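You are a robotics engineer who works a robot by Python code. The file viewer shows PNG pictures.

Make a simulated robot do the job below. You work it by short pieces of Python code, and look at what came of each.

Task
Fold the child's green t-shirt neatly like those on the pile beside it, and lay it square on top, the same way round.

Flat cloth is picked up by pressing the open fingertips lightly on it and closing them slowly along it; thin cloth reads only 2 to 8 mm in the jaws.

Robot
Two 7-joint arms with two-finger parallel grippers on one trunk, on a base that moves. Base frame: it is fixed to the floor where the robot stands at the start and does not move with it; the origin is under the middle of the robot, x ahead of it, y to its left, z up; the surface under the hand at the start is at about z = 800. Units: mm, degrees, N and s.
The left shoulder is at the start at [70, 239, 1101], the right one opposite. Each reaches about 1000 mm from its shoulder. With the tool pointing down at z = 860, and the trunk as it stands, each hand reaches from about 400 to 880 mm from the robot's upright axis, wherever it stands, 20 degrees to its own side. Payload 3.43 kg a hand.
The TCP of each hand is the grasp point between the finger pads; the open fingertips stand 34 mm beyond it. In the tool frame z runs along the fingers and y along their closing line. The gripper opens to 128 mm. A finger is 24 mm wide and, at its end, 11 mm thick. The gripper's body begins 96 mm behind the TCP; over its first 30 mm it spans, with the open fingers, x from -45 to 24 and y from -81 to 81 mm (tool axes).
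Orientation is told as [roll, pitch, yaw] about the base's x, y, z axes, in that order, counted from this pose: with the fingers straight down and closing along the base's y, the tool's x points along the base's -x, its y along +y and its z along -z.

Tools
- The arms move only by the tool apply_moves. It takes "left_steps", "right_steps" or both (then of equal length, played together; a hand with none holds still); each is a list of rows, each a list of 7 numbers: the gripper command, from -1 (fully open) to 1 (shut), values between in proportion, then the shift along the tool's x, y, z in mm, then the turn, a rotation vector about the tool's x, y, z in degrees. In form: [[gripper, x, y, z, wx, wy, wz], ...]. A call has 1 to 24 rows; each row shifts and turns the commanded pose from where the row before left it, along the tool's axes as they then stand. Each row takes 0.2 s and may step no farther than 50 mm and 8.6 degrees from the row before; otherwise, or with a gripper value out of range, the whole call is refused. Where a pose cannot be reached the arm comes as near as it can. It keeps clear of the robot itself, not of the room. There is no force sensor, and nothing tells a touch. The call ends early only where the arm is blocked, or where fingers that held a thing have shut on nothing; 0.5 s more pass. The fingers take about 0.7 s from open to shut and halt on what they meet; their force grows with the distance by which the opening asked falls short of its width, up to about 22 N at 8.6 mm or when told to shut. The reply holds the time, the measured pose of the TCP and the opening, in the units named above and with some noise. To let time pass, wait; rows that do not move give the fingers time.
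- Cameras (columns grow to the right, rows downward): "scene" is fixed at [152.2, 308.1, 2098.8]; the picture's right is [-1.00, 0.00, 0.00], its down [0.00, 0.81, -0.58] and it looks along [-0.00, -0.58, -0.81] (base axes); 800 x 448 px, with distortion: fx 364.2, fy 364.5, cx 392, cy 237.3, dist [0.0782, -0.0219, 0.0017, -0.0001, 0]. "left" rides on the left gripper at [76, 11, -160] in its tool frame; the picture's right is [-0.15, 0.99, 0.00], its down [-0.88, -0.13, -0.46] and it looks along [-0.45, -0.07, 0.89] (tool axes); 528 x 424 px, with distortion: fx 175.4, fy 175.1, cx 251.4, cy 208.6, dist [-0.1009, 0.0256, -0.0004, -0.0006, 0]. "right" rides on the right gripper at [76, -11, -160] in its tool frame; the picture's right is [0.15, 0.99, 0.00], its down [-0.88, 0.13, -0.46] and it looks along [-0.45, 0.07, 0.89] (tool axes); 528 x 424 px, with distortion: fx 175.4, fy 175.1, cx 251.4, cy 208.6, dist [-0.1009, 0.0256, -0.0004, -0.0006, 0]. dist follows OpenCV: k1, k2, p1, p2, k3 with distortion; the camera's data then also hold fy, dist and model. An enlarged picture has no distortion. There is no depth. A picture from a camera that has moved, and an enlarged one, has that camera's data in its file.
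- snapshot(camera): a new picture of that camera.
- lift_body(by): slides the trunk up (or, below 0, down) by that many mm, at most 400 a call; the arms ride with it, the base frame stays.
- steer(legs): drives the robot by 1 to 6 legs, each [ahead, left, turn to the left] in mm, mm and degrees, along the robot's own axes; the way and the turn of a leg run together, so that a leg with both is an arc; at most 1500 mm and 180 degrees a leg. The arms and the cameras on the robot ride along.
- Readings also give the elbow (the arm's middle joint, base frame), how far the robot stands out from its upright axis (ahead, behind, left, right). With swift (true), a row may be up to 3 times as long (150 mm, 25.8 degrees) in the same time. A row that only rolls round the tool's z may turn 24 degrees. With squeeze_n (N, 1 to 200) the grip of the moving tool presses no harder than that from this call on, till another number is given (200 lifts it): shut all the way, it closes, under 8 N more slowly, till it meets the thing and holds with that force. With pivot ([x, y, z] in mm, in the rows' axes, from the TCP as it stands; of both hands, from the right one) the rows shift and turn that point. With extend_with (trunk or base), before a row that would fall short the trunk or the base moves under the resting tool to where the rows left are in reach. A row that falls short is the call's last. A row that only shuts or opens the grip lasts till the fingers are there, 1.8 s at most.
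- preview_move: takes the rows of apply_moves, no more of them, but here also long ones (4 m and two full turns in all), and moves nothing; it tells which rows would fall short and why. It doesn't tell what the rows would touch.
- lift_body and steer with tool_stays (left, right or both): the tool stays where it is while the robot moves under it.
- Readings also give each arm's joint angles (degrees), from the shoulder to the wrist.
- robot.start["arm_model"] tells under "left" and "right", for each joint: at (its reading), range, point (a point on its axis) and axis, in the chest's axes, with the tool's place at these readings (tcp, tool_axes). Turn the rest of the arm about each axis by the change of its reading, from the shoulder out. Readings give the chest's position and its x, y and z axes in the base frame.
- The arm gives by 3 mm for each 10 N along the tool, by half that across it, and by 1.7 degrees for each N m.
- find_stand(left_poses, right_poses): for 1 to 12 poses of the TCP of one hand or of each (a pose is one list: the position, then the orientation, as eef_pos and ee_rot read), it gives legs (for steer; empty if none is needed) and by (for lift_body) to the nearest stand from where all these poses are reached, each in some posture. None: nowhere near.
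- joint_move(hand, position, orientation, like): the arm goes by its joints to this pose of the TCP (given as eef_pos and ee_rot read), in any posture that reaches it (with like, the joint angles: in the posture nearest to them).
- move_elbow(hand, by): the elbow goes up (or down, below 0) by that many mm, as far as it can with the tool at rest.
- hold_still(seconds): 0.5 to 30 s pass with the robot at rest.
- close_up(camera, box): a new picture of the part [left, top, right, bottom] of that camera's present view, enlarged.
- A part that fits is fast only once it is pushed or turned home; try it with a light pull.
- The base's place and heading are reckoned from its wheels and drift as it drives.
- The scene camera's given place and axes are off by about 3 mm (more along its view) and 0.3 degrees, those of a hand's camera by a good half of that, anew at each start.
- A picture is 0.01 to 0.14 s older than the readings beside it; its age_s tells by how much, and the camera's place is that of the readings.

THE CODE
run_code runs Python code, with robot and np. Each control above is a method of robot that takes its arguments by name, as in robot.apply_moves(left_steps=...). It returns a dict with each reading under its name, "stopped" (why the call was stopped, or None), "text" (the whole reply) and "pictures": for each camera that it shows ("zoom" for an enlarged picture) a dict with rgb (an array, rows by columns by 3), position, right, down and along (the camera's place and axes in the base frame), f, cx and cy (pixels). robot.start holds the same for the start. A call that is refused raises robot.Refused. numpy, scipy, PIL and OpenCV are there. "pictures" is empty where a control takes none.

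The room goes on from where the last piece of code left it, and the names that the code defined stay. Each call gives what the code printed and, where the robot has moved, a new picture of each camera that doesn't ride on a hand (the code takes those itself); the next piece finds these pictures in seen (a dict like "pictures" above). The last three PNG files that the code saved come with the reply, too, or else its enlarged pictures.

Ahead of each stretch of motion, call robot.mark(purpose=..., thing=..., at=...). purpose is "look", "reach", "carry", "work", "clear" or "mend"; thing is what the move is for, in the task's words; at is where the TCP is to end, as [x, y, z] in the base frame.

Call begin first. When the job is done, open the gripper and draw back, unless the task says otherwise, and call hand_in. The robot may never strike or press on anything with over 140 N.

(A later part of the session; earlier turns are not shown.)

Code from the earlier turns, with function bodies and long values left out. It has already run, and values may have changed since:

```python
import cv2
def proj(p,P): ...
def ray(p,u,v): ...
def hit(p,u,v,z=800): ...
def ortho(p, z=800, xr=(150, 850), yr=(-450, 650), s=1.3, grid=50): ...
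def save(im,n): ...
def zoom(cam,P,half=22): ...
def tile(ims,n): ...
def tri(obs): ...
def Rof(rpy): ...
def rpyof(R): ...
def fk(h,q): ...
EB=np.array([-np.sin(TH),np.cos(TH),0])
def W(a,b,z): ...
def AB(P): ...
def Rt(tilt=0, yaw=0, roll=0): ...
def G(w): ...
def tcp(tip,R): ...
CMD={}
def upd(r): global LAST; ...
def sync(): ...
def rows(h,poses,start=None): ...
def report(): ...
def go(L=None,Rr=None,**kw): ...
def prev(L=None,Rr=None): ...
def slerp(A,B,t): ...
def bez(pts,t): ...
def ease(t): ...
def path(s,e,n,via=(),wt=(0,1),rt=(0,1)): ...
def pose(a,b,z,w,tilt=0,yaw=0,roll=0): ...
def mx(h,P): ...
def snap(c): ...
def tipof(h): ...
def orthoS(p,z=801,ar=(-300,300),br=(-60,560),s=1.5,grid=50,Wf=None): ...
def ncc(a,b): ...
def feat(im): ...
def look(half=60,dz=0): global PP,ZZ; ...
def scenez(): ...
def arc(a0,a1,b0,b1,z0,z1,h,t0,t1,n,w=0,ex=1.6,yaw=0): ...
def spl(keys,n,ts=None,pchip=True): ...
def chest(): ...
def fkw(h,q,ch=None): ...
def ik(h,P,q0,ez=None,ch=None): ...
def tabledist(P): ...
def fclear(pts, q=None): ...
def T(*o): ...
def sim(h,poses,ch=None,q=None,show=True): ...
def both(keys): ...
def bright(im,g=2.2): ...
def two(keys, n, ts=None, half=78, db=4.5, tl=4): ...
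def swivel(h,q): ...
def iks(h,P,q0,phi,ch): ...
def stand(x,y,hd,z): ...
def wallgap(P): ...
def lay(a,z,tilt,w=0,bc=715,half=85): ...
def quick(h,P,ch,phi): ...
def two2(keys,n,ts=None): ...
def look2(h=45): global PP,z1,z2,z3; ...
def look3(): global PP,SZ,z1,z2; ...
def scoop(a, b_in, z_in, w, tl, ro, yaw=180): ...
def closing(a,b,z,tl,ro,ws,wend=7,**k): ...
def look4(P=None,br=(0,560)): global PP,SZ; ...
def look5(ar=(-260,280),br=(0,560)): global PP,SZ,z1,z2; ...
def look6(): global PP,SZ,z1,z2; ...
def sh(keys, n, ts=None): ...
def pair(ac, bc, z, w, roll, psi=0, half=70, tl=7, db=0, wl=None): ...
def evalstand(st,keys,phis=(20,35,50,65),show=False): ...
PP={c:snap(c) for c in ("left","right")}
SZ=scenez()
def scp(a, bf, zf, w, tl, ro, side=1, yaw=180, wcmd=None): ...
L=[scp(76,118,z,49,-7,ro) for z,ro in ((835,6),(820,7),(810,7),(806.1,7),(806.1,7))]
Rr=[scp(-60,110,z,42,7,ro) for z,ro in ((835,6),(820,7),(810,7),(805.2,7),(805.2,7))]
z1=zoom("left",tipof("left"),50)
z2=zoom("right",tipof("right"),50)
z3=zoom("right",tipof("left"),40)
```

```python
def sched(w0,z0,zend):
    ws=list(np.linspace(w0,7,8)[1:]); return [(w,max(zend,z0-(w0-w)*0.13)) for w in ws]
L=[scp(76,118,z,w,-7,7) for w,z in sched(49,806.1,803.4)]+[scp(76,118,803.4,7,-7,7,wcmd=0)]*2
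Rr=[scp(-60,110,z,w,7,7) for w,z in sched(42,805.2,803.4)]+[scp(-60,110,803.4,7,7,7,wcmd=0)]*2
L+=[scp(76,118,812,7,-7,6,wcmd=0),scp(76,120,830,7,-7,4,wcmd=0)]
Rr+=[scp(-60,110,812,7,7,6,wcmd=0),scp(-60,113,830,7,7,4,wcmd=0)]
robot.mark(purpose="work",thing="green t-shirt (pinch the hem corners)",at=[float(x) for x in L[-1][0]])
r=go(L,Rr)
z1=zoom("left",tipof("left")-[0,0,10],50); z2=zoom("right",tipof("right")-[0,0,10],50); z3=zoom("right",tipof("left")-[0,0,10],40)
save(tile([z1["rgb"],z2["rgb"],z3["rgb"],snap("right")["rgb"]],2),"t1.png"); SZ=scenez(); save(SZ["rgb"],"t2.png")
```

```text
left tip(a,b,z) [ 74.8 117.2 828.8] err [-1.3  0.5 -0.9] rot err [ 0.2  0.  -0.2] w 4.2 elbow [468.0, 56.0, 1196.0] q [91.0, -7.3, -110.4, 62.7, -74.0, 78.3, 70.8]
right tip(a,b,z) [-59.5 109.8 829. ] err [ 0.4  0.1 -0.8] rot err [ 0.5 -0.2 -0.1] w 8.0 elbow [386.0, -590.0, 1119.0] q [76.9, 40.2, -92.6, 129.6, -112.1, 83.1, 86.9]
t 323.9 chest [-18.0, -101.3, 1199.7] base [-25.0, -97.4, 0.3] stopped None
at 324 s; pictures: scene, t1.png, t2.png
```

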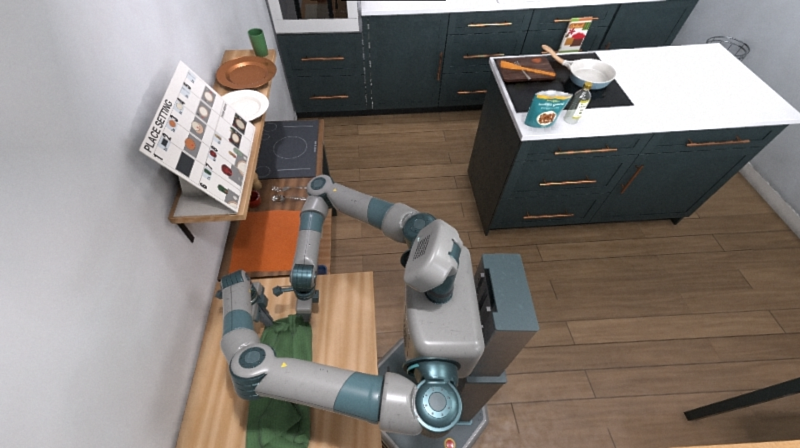

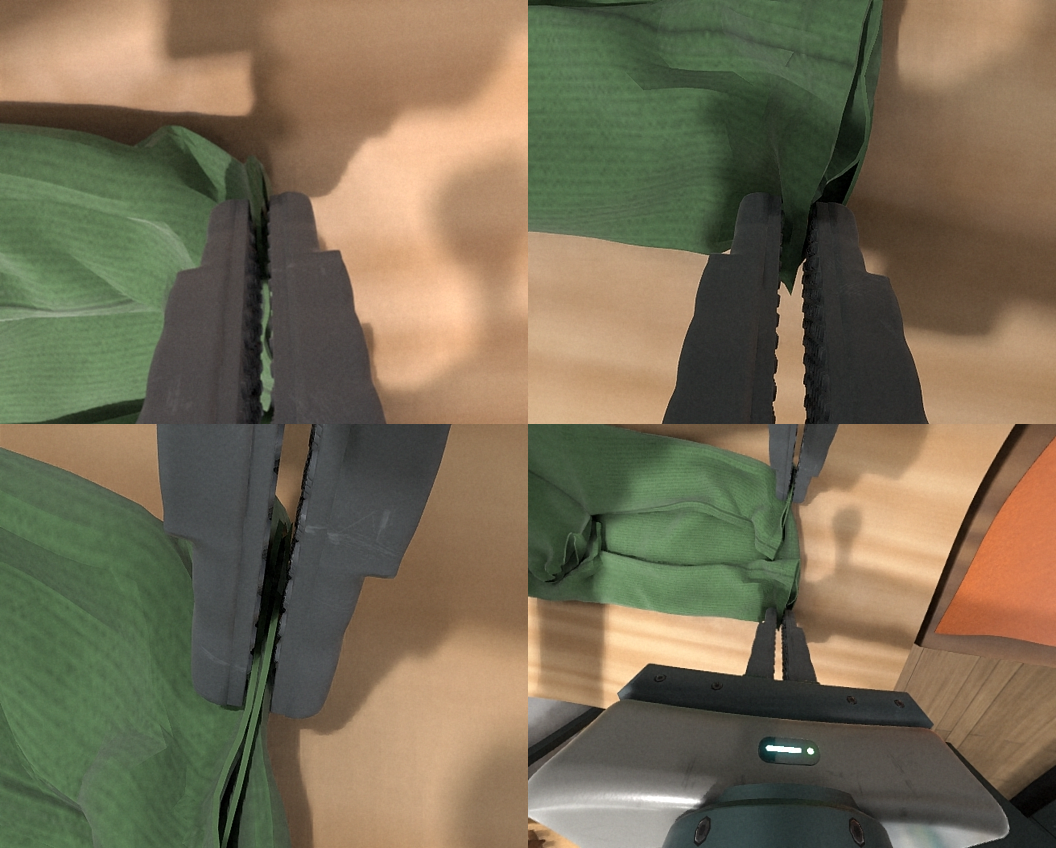

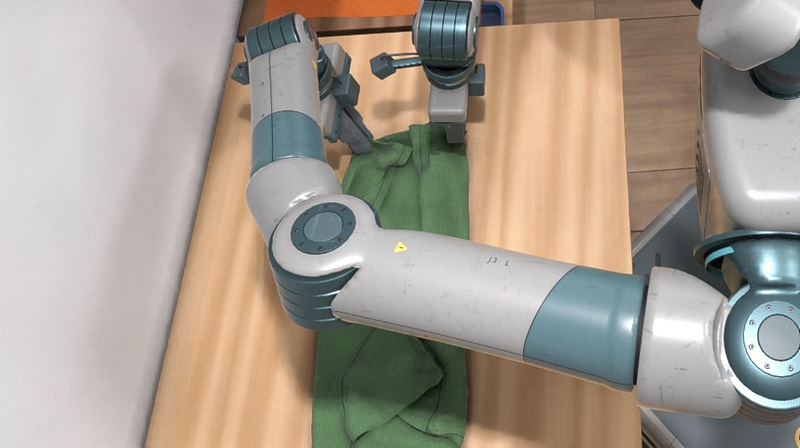

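```python
def pr2(keys,n,ts=None,half=68,db=3.7,tl=7):
    # keys: (a_mid,b_mid,z,w,roll)
    return (spl([(a+half,b+db,z,w,-tl,180,ro) for a,b,z,w,ro in keys],n,ts),spl([(a-half,b-db,z,w,tl,180,ro) for a,b,z,w,ro in keys],n,ts))
L,Rr=pr2([(8,113,829.8,0,4),(8,150,860,0,3),(7.5,202,910,0,0),(7,272,958,0,-6),(6,350,964,0,-14)],14,[0,0.2,0.45,0.74,1])
print(prev(L,Rr)[:300],mx("left",L)); ql=sim("left",L[4::3]); qr=sim("right",Rr[4::3])
for st in [(0,-101,9,1203),(25,-105,18,1203),(50,-110,28,1203)]:
    ql=sim("left",L[-1:],stand(*st),ql); qr=sim("right",Rr[-1:],stand(*st),qr)
L2,R2=pr2([(6,350,964,0,-14),(5,420,922,0,-22),(4.5,466,868,0,-28),(4.5,481,832,0,-30)],9)
sim("left",L2[2::3],stand(*st),ql); sim("right",R2[2::3],stand(*st),qr)
```

```text
every row is in reach (np.float64(24.3), np.float64(2.5))
   l [  97.    5. -108.   77.  -73.   78.   72.] err 0.0 margin 28.0 j 2 elbow [ 475.  144. 1242.] wrist [ 618. -151. 1159.]
   l [ 100.   14. -106.   86.  -71.   78.   71.] err 0.0 margin 37.0 j 2 elbow [ 466.  210. 1268.] wrist [ 613.  -87. 1202.]
   l [ 102.   24. -104.   93.  -70.   76.   68.] err 0.0 margin 39.0 j 6 elbow [ 445.  283. 1275.] wrist [ 607.   -9. 1226.]
   l [ 101.   36. -102.   98.  -69.   74.   61.] err 0.0 margin 41.0 j 6 elbow [ 409.  364. 1261.] wrist [ 599.   87. 1224.]
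   r [  84.   28.  -90.  127. -103.   91.   95.] err 0.0 margin 17.0 j 4 elbow [ 440. -510. 1155.] wrist [ 417. -173. 1159.]
   r [ 88.  18. -88. 123. -97.  96. 100.] err 0.0 margin 19.0 j 6 elbow [ 465. -443. 1190.] wrist [ 412. -109. 1202.]
   r [ 92.   7. -88. 115. -92. 100. 103.] err 0.0 margin 15.0 j 6 elbow [ 477. -362. 1216.] wrist [ 406.  -31. 1226.]
   r [ 94.  -6. -90. 102. -90. 104. 102.] err 0.0 margin 11.0 j 6 elbow [ 470. -265. 1227.] wrist [ 399.   65. 1224.]
   l [  99.   25. -101.   95.  -69.   73.   60.] err 0.0 margin 42.0 j 6 elbow [ 402.  359. 1264.] wrist [ 599.   87. 1224.]
   r [ 93.   3. -90. 112. -88. 105. 113.] err 0.0 margin 10.0 j 6 elbow [ 529. -247. 1228.] wrist [ 399.   65. 1224.]
   l [  99.   15. -100.   91.  -68.   74.   58.] err 0.0 margin 38.0 j 2 elbow [ 391.  351. 1263.] wrist [ 599.   87. 1224.]
   r [ 93.  10. -90. 121. -85. 104. 124.] err 0.0 margin 11.0 j 6 elbow [ 585. -217. 1228.] wrist [ 399.   65. 1224.]
   l [ 98.   5. -98.  87. -68.  75.  54.] err 0.0 margin 28.0 j 2 elbow [ 375.  337. 1260.] wrist [ 599.   87. 1224.]
   r [ 93.  17. -90. 130. -81. 103. 136.] err 0.0 margin 12.0 j 6 elbow [ 638. -173. 1230.] wrist [ 399.   65. 1224.]
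   l [ 91.  15. -98.  89. -68.  72.  43.] err 0.0 margin 38.0 j 2 elbow [ 333.  407. 1211.] wrist [ 591.  192. 1170.]
   l [ 84.  21. -97.  86. -67.  69.  32.] err 0.0 margin 44.0 j 2 elbow [ 302.  438. 1161.] wrist [ 586.  264. 1105.]
   l [ 81.  22. -97.  83. -67.  68.  27.] err 0.0 margin 45.0 j 2 elbow [ 292.  443. 1134.] wrist [ 584.  287. 1064.]
   r [ 90.   5. -95. 112. -83. 106. 131.] err 0.0 margin 9.0 j 6 elbow [ 605.  -89. 1201.] wrist [ 390.  171. 1171.]
   r [  85.   -4. -101.   97.  -85.  107.  124.] err 0.0 margin 8.0 j 6 elbow [ 570.  -35. 1165.] wrist [ 385.  242. 1105.]
   r [  82.   -7. -104.   90.  -88.  107.  121.] err 0.0 margin 8.0 j 6 elbow [ 553.  -17. 1142.] wrist [ 383.  265. 1064.]
at 324 s; pictures: scene
```

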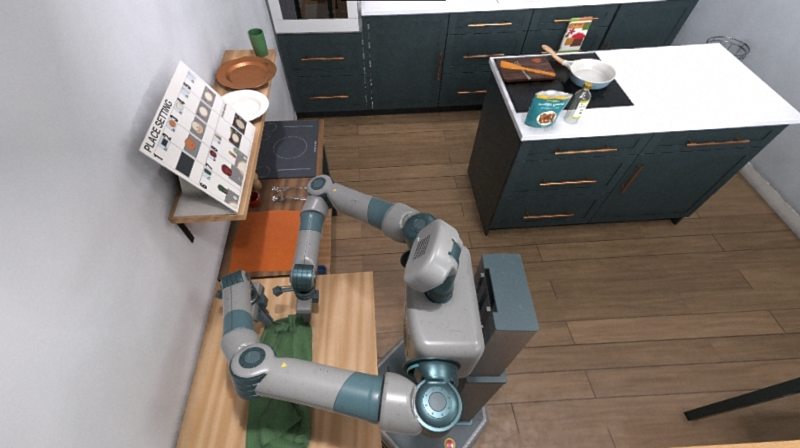

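```python
L,Rr=pr2([(8,113,829.8,0,4),(8,150,860,0,3),(7.5,202,910,0,0),(7,274,957,0,-4),(6,362,958,0,-9)],14,[0,0.2,0.45,0.73,1])
print(prev(L,Rr)[:300],mx("left",L))
robot.mark(purpose="work",thing="green t-shirt (fold the hem half over)",at=[float(x) for x in L[-1][0]])
r=go(L,Rr)
PP={c:snap(c) for c in ("left","right")}
SZ=scenez()
save(tile([PP["left"]["rgb"],PP["right"]["rgb"]],2),"t1.png"); save(SZ["rgb"],"t2.png")
```

```text
every row is in reach (np.float64(26.0), np.float64(1.4))
left tip(a,b,z) [ 73.6 367.2 957.2] err [-0.2  1.4 -0.8] rot err [ 0.1  0.5 -0. ] w 4.2 elbow [412.0, 356.0, 1270.0] q [101.5, 34.3, -103.8, 98.3, -71.2, 76.7, 63.6]
right tip(a,b,z) [-60.9 359.2 958. ] err [ 1.   0.9 -0. ] rot err [ 0.2  0.  -0.3] w 8.0 elbow [470.0, -276.0, 1241.0] q [95.2, -4.1, -91.5, 104.4, -90.3, 97.2, 103.9]
t 327.4 chest [-17.9, -98.4, 1203.1] base [-25.0, -97.4, 0.2] stopped None
at 328 s; pictures: scene, t1.png, t2.png
```

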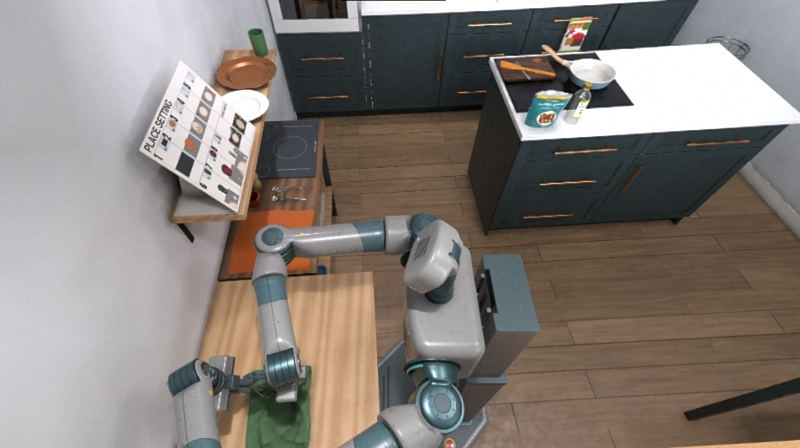

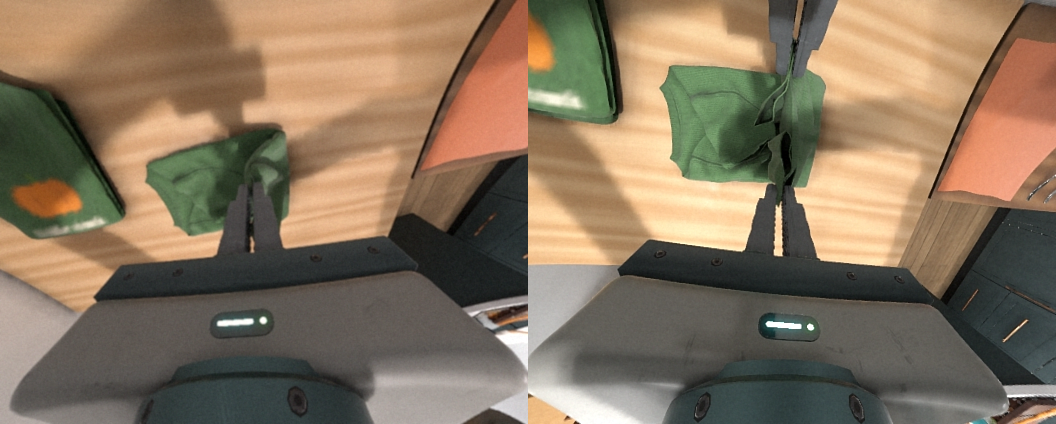

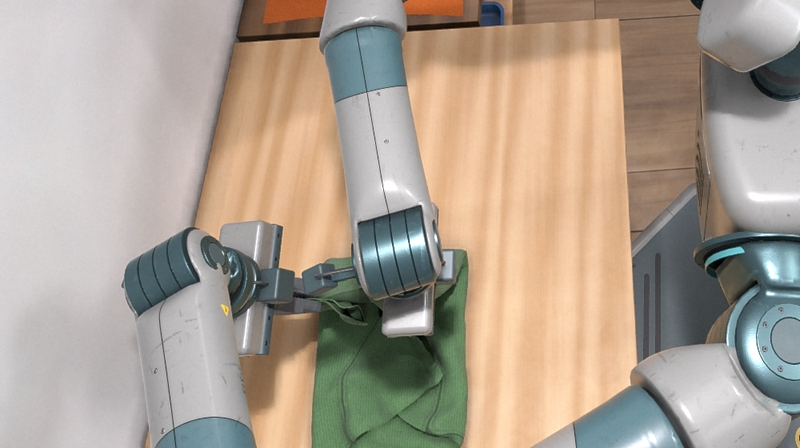

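```python
before=orthoS(PP["right"],812,(-130,140),(270,720),2.2,grid=50)
robot.mark(purpose="work",thing="green t-shirt (turn the base to finish the fold and reach the pile)",at=[float(x) for x in CMD["left"][0]])
r=robot.steer(legs=[[70,-31,27.7]],tool_stays="both"); upd(r); print(r["stopped"],r["text"][:300]); report()
PP={c:snap(c) for c in ("left","right")}
SZ=scenez()
save(tile([PP["left"]["rgb"],PP["right"]["rgb"]],2),"t1.png")
save(before,"t2.png"); save(orthoS(PP["right"],812,(-130,140),(270,720),2.2,grid=50),"t3.png")
```

```text
None time_s: 332.0
left_eef_pos: [572.2, 40.4, 991.1]
left_ee_rot: [8.9, -7.2, -176.9]
left_gripper_width: 4.2
left_joint angles: [99.4, 4.4, -99.3, 88.5, -69.4, 78.1, 56.6]
left_elbow: [376.0, 331.0, 1268.0]
right_eef_pos: [429.9, 22.2, 992.1]
right_ee_rot: [8.7, 7.0, -174.9]
right_gripper_width: 8.0
ri
left tip(a,b,z) [ 72.2 368.8 957.8] err [-1.9  2.9 -0.2] rot err [0.1 0.3 0.2] w 4.2 elbow [376.0, 331.0, 1268.0] q [99.4, 4.4, -99.3, 88.5, -69.4, 78.1, 56.6]
right tip(a,b,z) [-62.6 360.7 958.7] err [-0.8  2.1  0.8] rot err [ 0.4 -0.1  0. ] w 8.0 elbow [637.0, -181.0, 1241.0] q [95.3, 17.1, -91.1, 131.2, -84.5, 98.2, 137.2]
t 332.0 chest [55.0, -109.8, 1202.4] base [50.0, -108.3, 27.8] stopped None
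at 332 s; pictures: scene, t1.png, t2.png, t3.png
```

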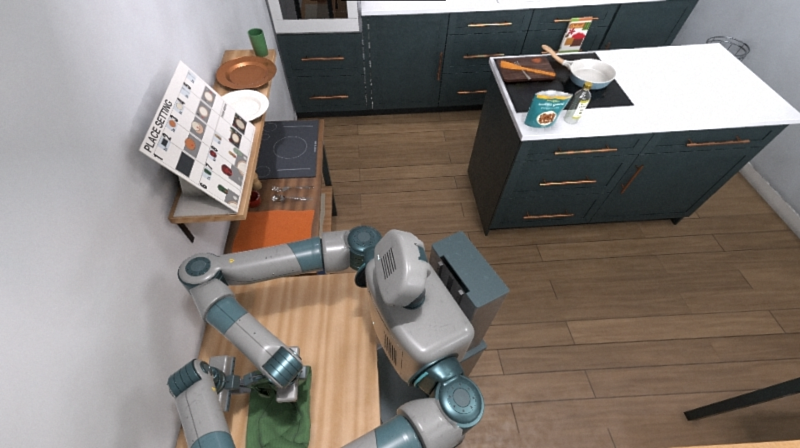

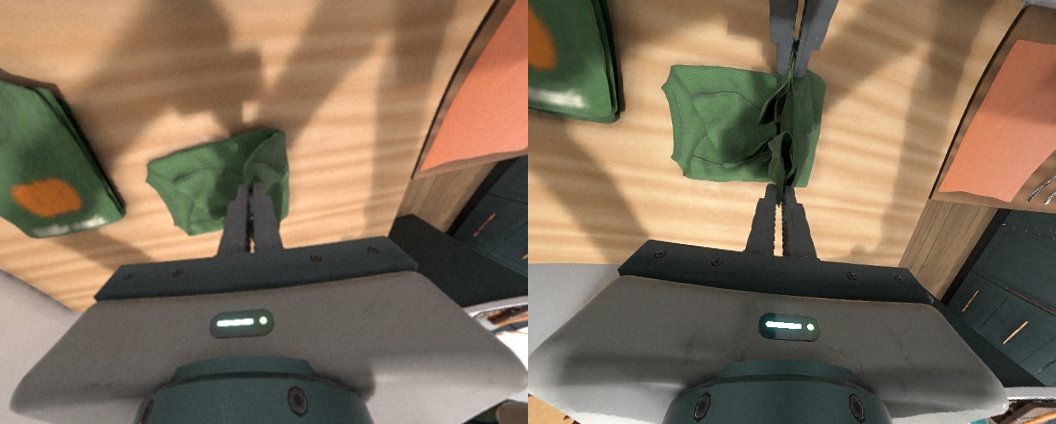

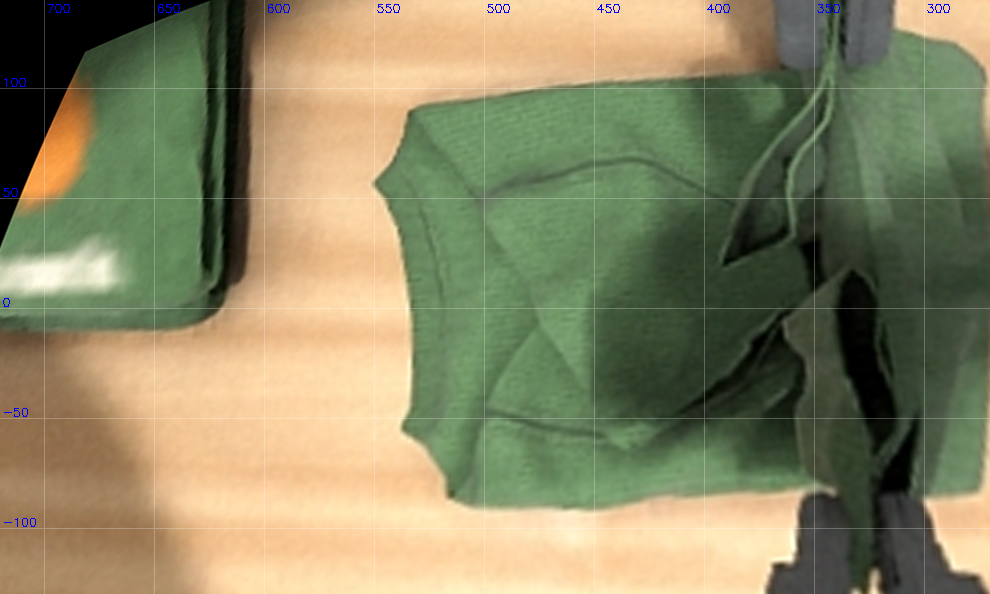

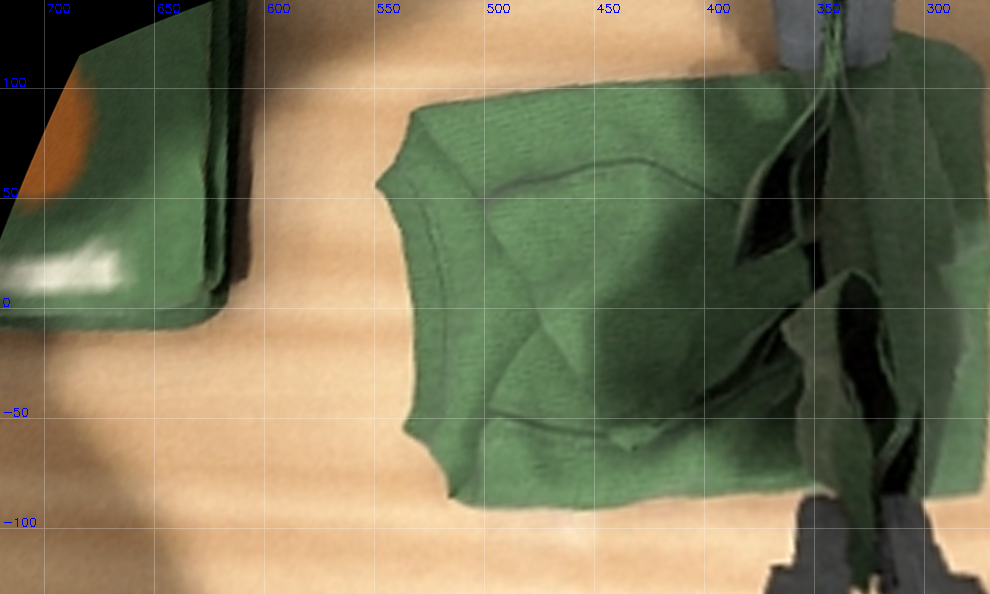

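```python
sync()
for h in CMD: CMD[h]=(CMD[h][0],CMD[h][1],0)
L,Rr=pr2([(5,365,958,0,-9),(4,422,918,0,-13),(3,462,868,0,-15),(2.5,476,828,0,-15)],11,[0,0.38,0.72,1])
print(prev(L,Rr)[:300],mx("left",L)); sim("left",L[2::4]); sim("right",Rr[2::4])
robot.mark(purpose="work",thing="green t-shirt (fold the hem half over)",at=[float(x) for x in L[-1][0]])
r=go(L,Rr)
PP={c:snap(c) for c in ("left","right")}
SZ=scenez()
z3=zoom("right",W(5,440,815),110); z1=zoom("left",tipof("left"),70)
save(tile([PP["left"]["rgb"],PP["right"]["rgb"],z1["rgb"],z3["rgb"]],2),"t1.png"); save(SZ["rgb"],"t2.png")
save(orthoS(PP["right"],812,(-130,140),(250,640),2.4,grid=50),"t3.png")
```

```text
every row is in reach (np.float64(18.4), np.float64(1.3))
   l [  96.   10. -100.   89.  -71.   76.   51.] err 0.0 margin 33.0 j 2 elbow [ 357.  371. 1241.] wrist [ 594.  135. 1193.]
   l [  91.   16. -102.   89.  -73.   73.   44.] err 0.0 margin 39.0 j 2 elbow [ 333.  406. 1204.] wrist [ 589.  195. 1140.]
   l [  87.   17. -104.   87.  -76.   70.   41.] err 0.0 margin 40.0 j 2 elbow [ 326.  414. 1173.] wrist [ 587.  217. 1087.]
   r [ 93.  11. -94. 121. -86.  99. 134.] err 0.0 margin 16.0 j 6 elbow [ 624. -133. 1220.] wrist [ 394.  114. 1193.]
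   r [ 89.   3. -99. 110. -90.  98. 130.] err 0.0 margin 17.0 j 6 elbow [ 601.  -85. 1187.] wrist [ 388.  173. 1140.]
   r [  84.    1. -102.  105.  -95.   95.  128.] err 0.0 margin 20.0 j 6 elbow [ 588.  -67. 1154.] wrist [ 386.  195. 1087.]
left tip(a,b,z) [ 70.9 479.4 827. ] err [ 0.4 -0.3 -1. ] rot err [0.  0.  0.1] w 4.2 elbow [324.0, 414.0, 1172.0] q [86.8, 17.6, -103.0, 88.1, -76.7, 70.3, 41.9]
right tip(a,b,z) [-64.9 472.1 827.9] err [ 0.6 -0.3 -0.1] rot err [ 0.2 -0.  -0.2] w 3.0 elbow [588.0, -69.0, 1153.0] q [84.2, 0.6, -102.0, 105.3, -95.1, 95.9, 129.0]
t 335.8 chest [54.9, -108.8, 1202.4] base [49.9, -108.3, 27.8] stopped None
at 336 s; pictures: scene, t1.png, t2.png, t3.png
```

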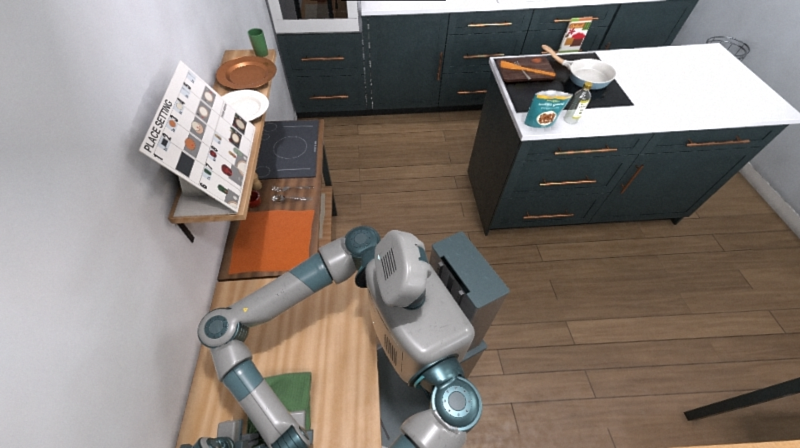

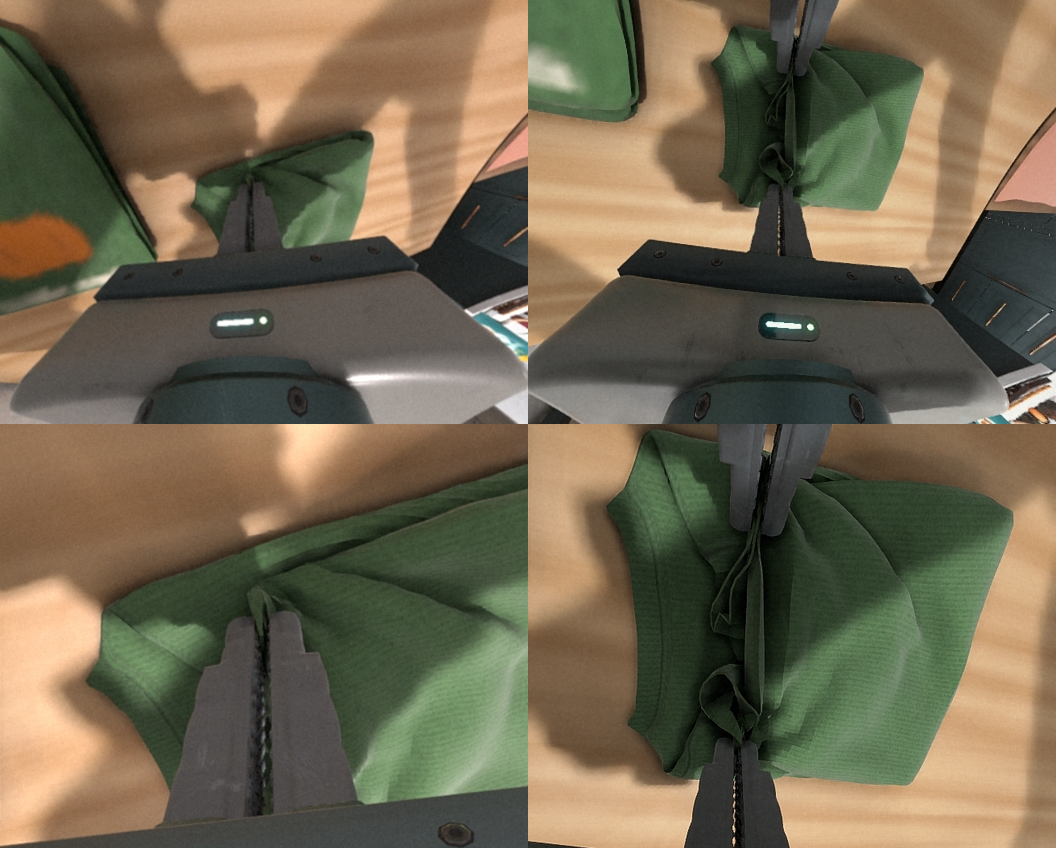

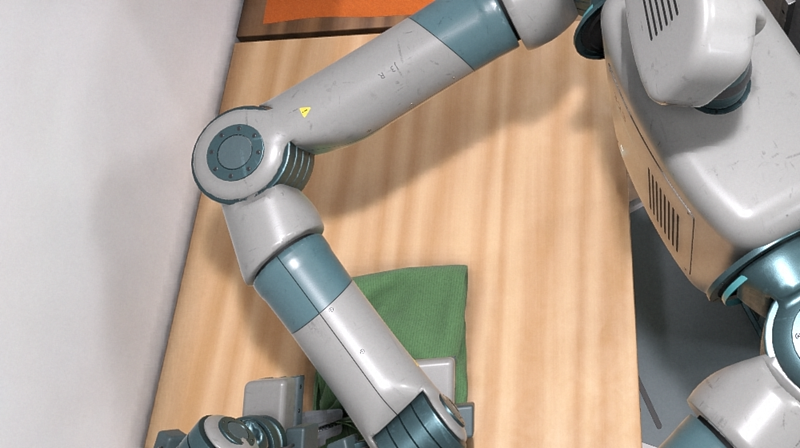

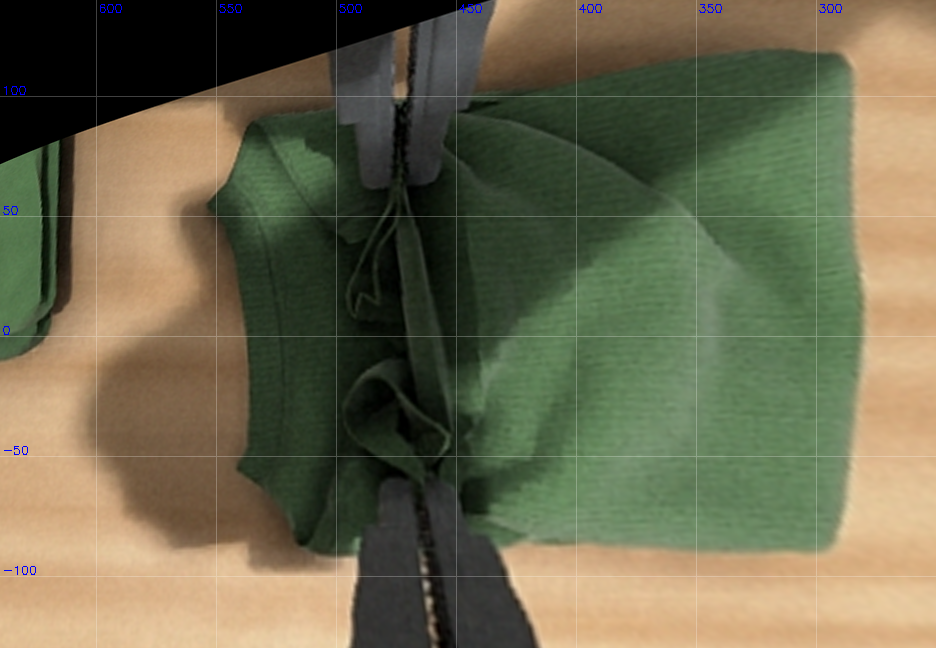

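```python
L=[scp(a,b,z,w,tl,ro,-1) for a,b,z,w,tl,ro in ((71,477,828,14,-7,-14),(72,478,828,30,-6.5,-12.5),(74,480,827,46,-6,-11),(76,482,826,62,-5,-9.5),(76,483,825,62,-5,-9))]
Rr=[scp(a,b,z,w,tl,ro,-1) for a,b,z,w,tl,ro in ((-66,470,828,14,7,-14),(-68,471,828,30,6.5,-12.5),(-70,473,827,45,6,-11),(-72,474,826,60,5,-9.5),(-72,475,825,60,5,-9))]
print(prev(L,Rr)[:200])
robot.mark(purpose="reach",thing="green t-shirt (hem and shoulder corners together)",at=[float(x) for x in L[-1][0]])
r=go(L,Rr)
PP={c:snap(c) for c in ("left","right")}
z1=zoom("left",tipof("left")-[0,0,10],55); z2=zoom("right",tipof("right")-[0,0,10],55); z3=zoom("right",tipof("left")-[0,0,10],45)
save(tile([z1["rgb"],z2["rgb"],z3["rgb"],PP["right"]["rgb"]],2),"t1.png")
save(np.hstack([orthoS(z1,806,(0,130),(450,570),4,grid=25),orthoS(z2,806,(-120,10),(440,560),4,grid=25)]),"t2.png")
```

```text
every row is in reach
left tip(a,b,z) [ 76.4 513.7 819.3] err [ 0.3  0.2 -0.9] rot err [-0.3 -0.1  0. ] w 62.3 elbow [320.0, 419.0, 1182.0] q [88.3, 18.4, -105.5, 88.9, -81.1, 70.7, 43.7]
right tip(a,b,z) [-71.3 504.4 820. ] err [ 0.7  0.  -0.4] rot err [-0.4 -0.1  0.1] w 60.0 elbow [585.0, -67.0, 1143.0] q [82.8, 0.3, -100.6, 103.7, -98.1, 92.0, 127.9]
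t 337.4 chest [54.9, -108.7, 1202.4] base [49.9, -108.3, 27.8] stopped None
at 338 s; pictures: scene, t1.png, t2.png
```

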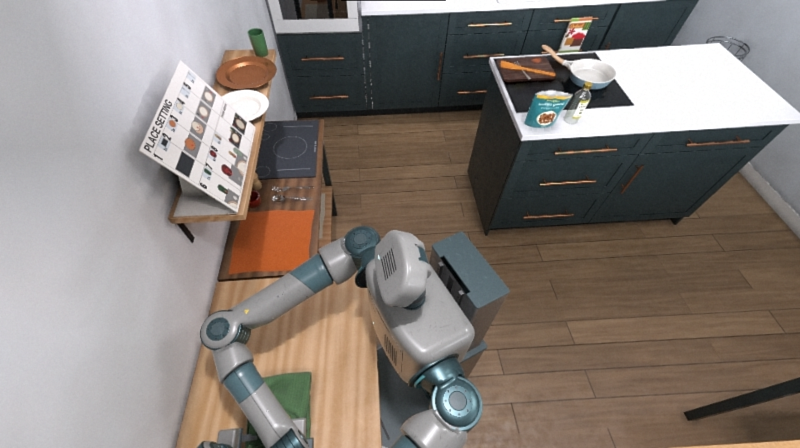

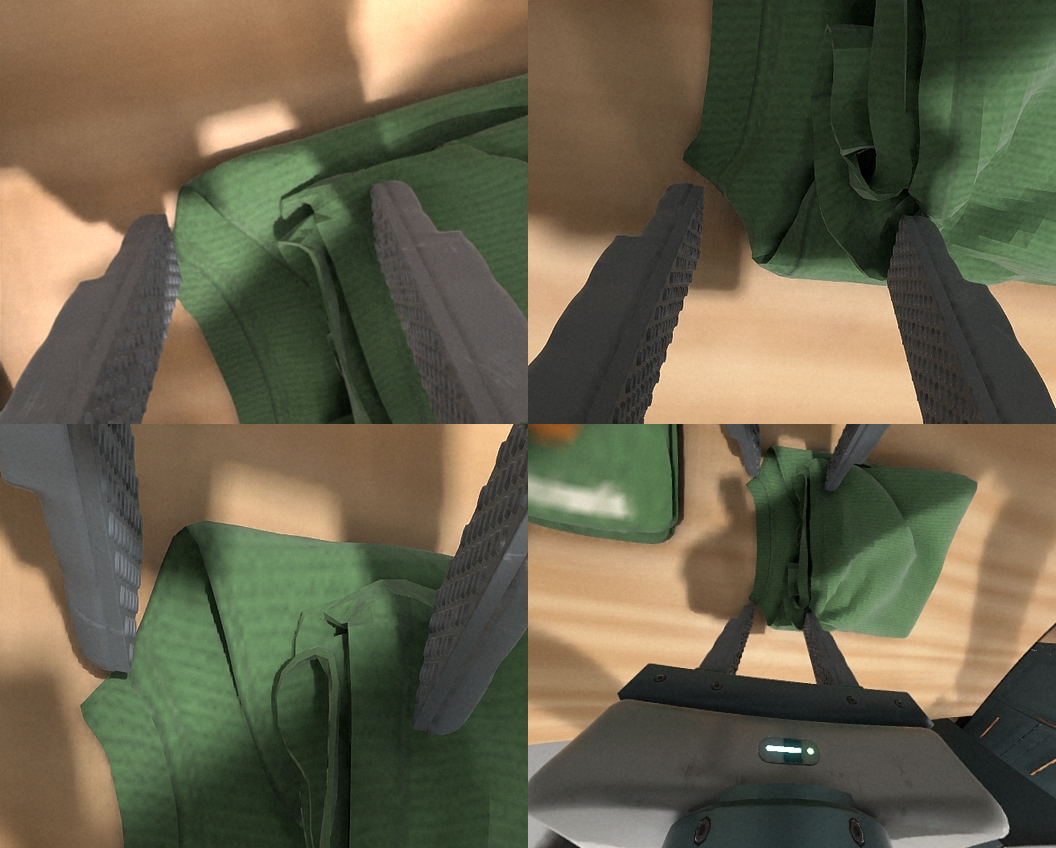

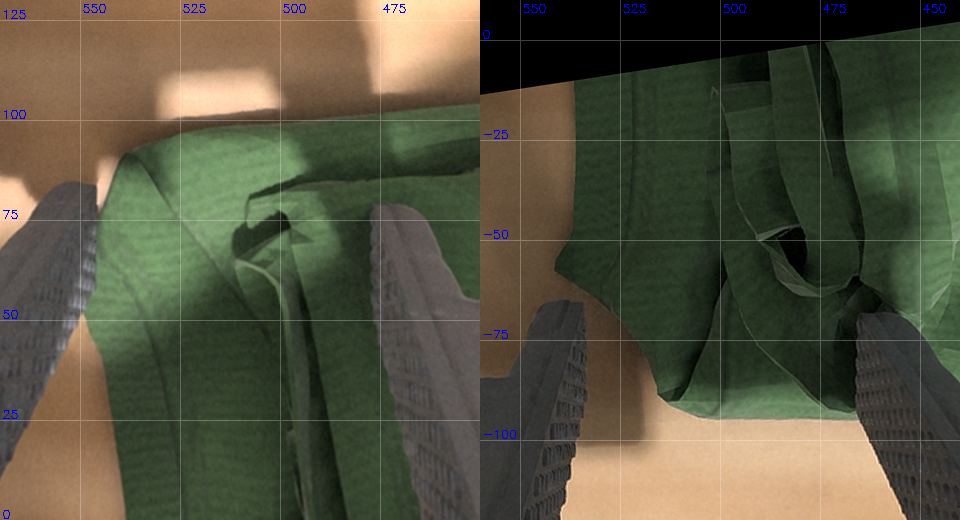

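```python
L=[scp(76,b,z,63,-5,-9,-1) for b,z in ((486,820),(488,813),(488,809.6),(488,809.6))]
Rr=[scp(-73,b,z,60,5,-9,-1) for b,z in ((477,820),(478,813),(478,809.2),(478,809.2))]
r=go(L,Rr)
z1=zoom("left",tipof("left"),55); z2=zoom("right",tipof("right"),55); z3=zoom("right",tipof("left"),45)
save(tile([z1["rgb"],bright(z2["rgb"]),z3["rgb"],snap("right")["rgb"]],2),"t1.png")
```

```text
left tip(a,b,z) [ 76.3 518.2 807.6] err [ 0.3 -0.8  2.9] rot err [-0.2 -0.1 -0. ] w 61.9 elbow [319.0, 420.0, 1174.0] q [87.3, 18.5, -105.9, 88.0, -81.9, 70.1, 42.9]
right tip(a,b,z) [-72.4 507.9 807.2] err [0.4 0.4 2.6] rot err [-0.1 -0.3  0.1] w 60.0 elbow [582.0, -65.0, 1135.0] q [81.7, -0.2, -101.5, 102.5, -99.5, 91.2, 127.6]
t 339.0 chest [53.7, -109.3, 1202.8] base [49.9, -108.3, 27.8] stopped None
at 339 s; pictures: scene, t1.png
```

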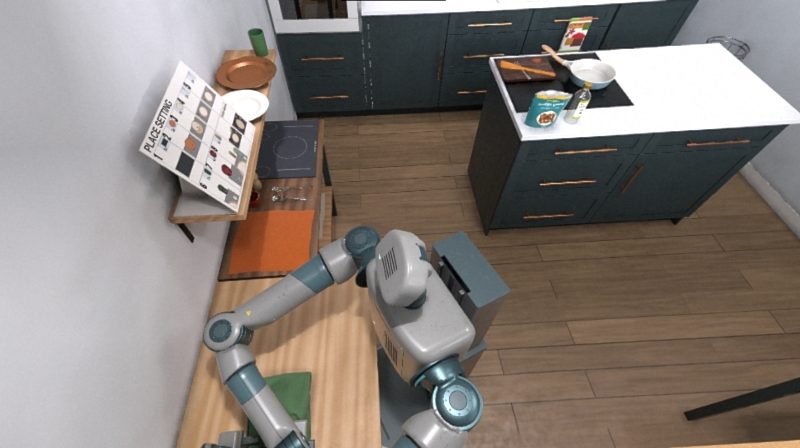

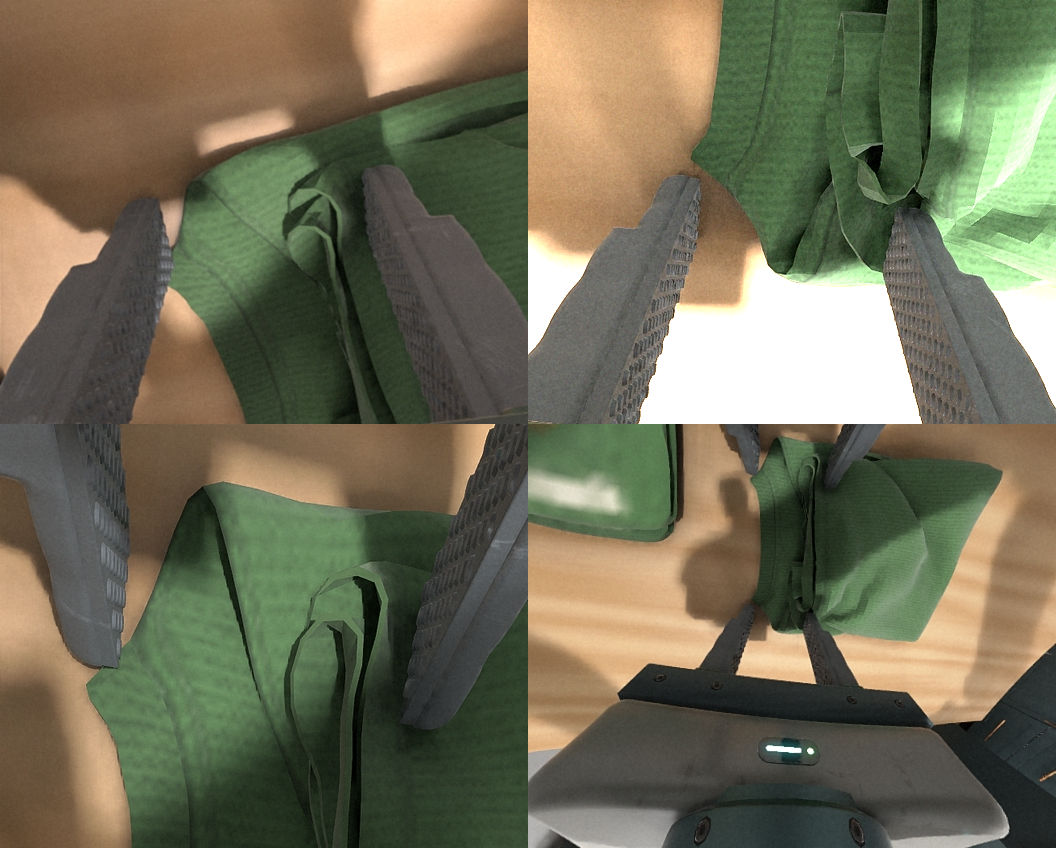

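```python
def sch2(w):
    ro=float(np.interp(w,[35,45,62],[-14,-12.4,-9])); z=max(807.6,802.4+w*np.sin(np.radians(-ro))-2.5)
    return ro,z
L=[scp(76,488,sch2(w)[1],w,-5,sch2(w)[0],-1) for w in (57,51,45,39,33)]
Rr=[scp(-73,478,sch2(w)[1],w,5,sch2(w)[0],-1) for w in (54,48,42,36,31)]
robot.mark(purpose="work",thing="green t-shirt (pinch hem and shoulder corners together)",at=[float(x) for x in L[-1][0]])
r=go(L,Rr)
z1=zoom("left",tipof("left"),50); z2=zoom("right",tipof("right"),50); z3=zoom("right",tipof("left"),40)
save(tile([z1["rgb"],bright(z2["rgb"]),z3["rgb"],snap("right")["rgb"]],2),"t1.png")
```

```text
left tip(a,b,z) [ 76.6 511.2 807.3] err [0.2 6.7 3.5] rot err [0.9 0.3 0.4] w 34.6 elbow [315.0, 424.0, 1165.0] q [85.8, 19.2, -104.1, 87.1, -79.8, 69.2, 40.7]
right tip(a,b,z) [-73.3 498.3 806.8] err [-0.8  4.8  3.1] rot err [ 0.8 -0.2 -0. ] w 31.9 elbow [579.0, -59.0, 1135.0] q [81.8, -1.1, -102.1, 101.1, -96.8, 93.6, 127.0]
t 340.8 chest [52.9, -106.8, 1202.6] base [49.9, -108.0, 27.9] stopped None
at 341 s; pictures: scene, t1.png
```

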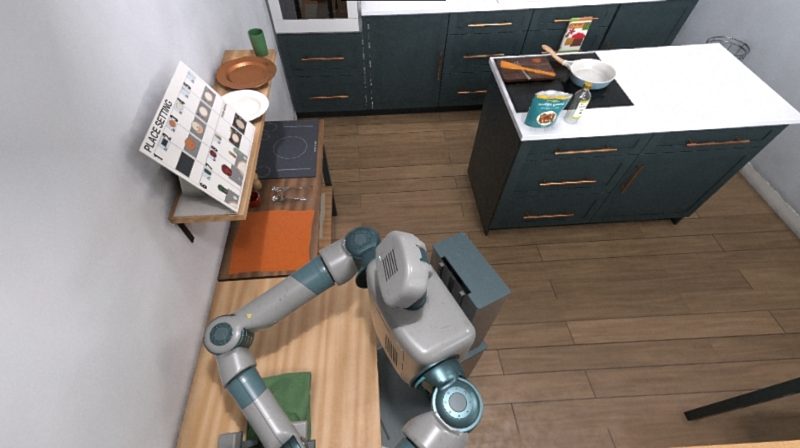

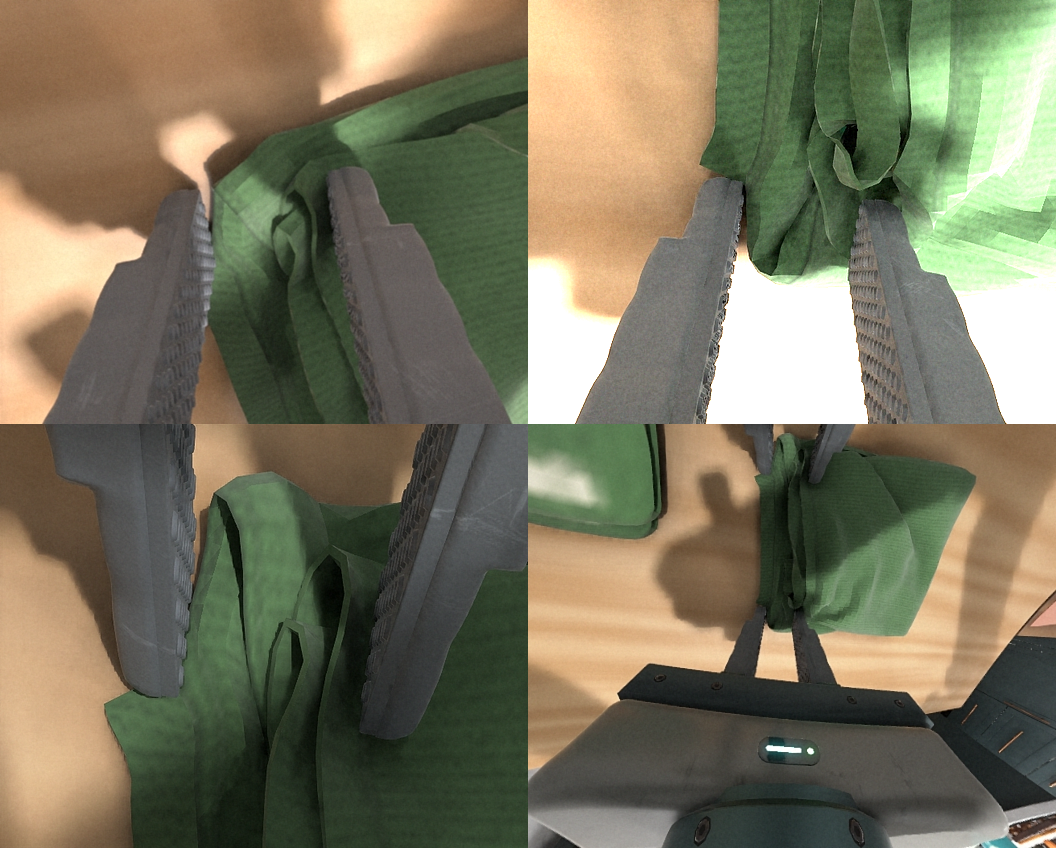

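```python
L=[scp(76,b,z,w,-5,-14,-1) for b,z,w in ((490,809,27),(490,808.6,21),(490,808.6,16))]+[scp(76,490,808.6,12,-5,-14,-1,wcmd=0)]*2
Rr=[scp(-73,b,z,w,5,-14,-1) for b,z,w in ((479,809,26),(479,808.6,21),(479,808.6,16))]+[scp(-73,479,808.6,12,5,-14,-1,wcmd=0)]*2
L+=[scp(76,490,818,12,-5,-13,-1,wcmd=0),scp(76,488,832,12,-5,-12,-1,wcmd=0),scp(76,485,846,12,-5,-11,-1,wcmd=0)]
Rr+=[scp(-73,479,818,12,5,-13,-1,wcmd=0),scp(-73,477,832,12,5,-12,-1,wcmd=0),scp(-73,474,846,12,5,-11,-1,wcmd=0)]
r=go(L,Rr)
z1=zoom("left",tipof("left"),50); z2=zoom("right",tipof("right"),50); z3=zoom("right",tipof("left"),40)
save(tile([z1["rgb"],bright(z2["rgb"]),z3["rgb"],snap("right")["rgb"]],2),"t1.png")
save(zoom("right",(tipof("left")+tipof("right"))/2-[0,0,10],90)["rgb"],"t2.png")
```

```text
left tip(a,b,z) [ 76.3 490.8 843.8] err [ 0.4 -0.  -1.1] rot err [-0.1  0.3  0.1] w 7.6 elbow [326.0, 413.0, 1194.0] q [89.9, 17.3, -104.3, 89.7, -78.4, 71.1, 45.0]
right tip(a,b,z) [-72.6 480.3 844.9] err [ 0.2  0.6 -0. ] rot err [-0.3 -0.2 -0.1] w 6.1 elbow [593.0, -77.0, 1158.0] q [84.7, 2.0, -99.2, 107.6, -94.9, 94.7, 129.8]
t 343.2 chest [54.9, -108.6, 1202.7] base [49.9, -108.3, 27.8] stopped None
at 343 s; pictures: scene, t1.png, t2.png
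```

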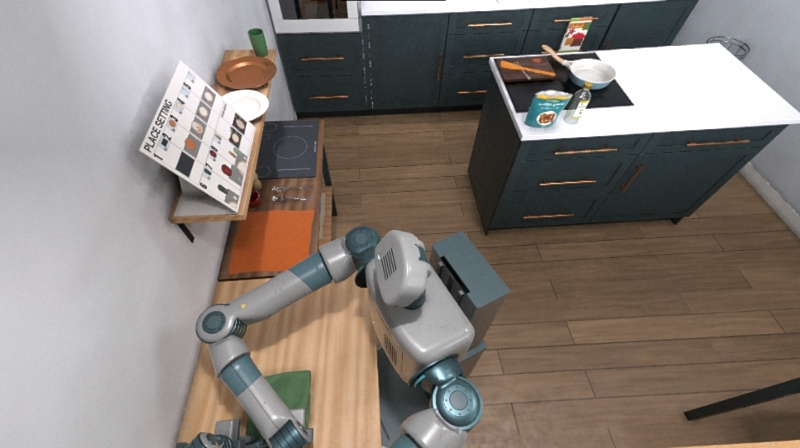

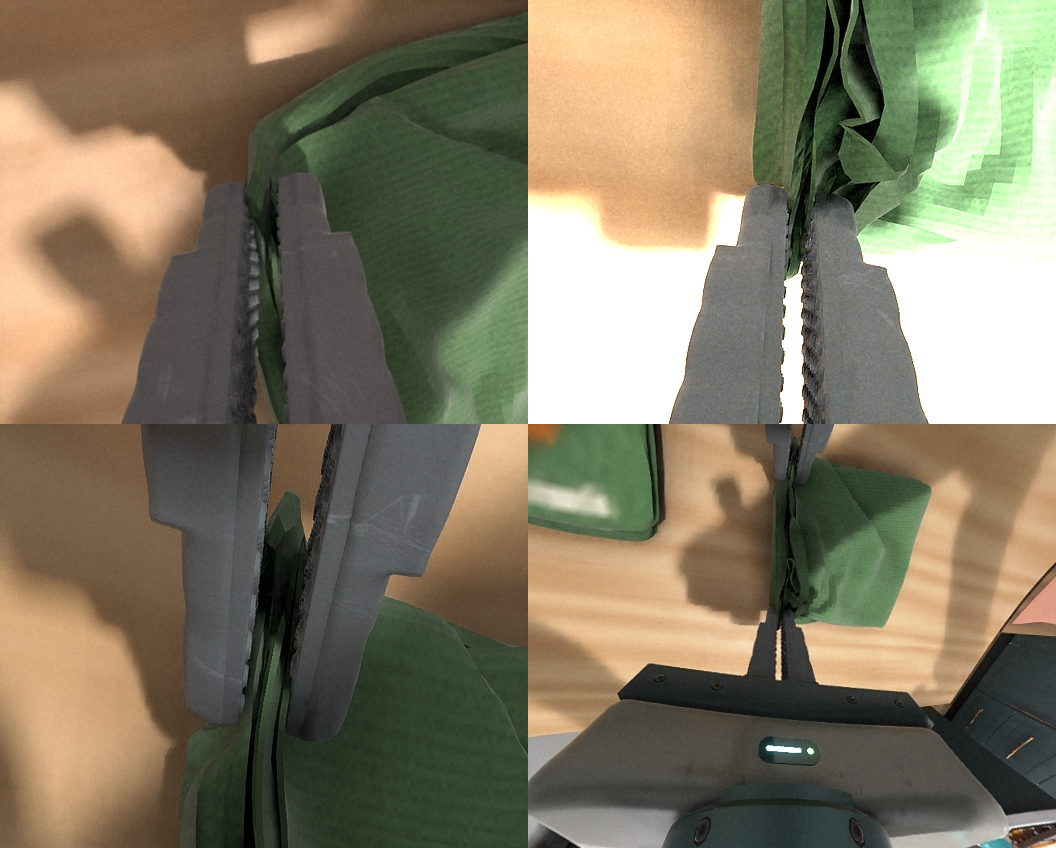

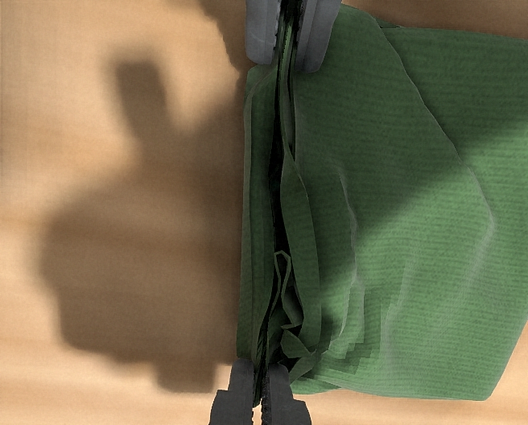

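```python
z2=zoom("right",tipof("right")+W(15,-12,0)-W(0,0,0),26)
g=lambda im,k=1.9:np.clip(im.astype(float)*k,0,255).astype(np.uint8)
save(g(cv2.resize(z2["rgb"],None,fx=1.6,fy=1.6,interpolation=cv2.INTER_CUBIC)),"t1.png")
S2=robot.close_up(camera="scene",box=[280,400,335,448])["pictures"]["zoom"]; save(S2["rgb"],"t2.png")
z3=zoom("right",tipof("left")-W(25,5,0)+W(0,0,0),30); save(g(cv2.resize(z3["rgb"],None,fx=1.6,fy=1.6,interpolation=cv2.INTER_CUBIC)),"t3.png")
```

```text
at 343 s; pictures: t1.png, t2.png, t3.png
```

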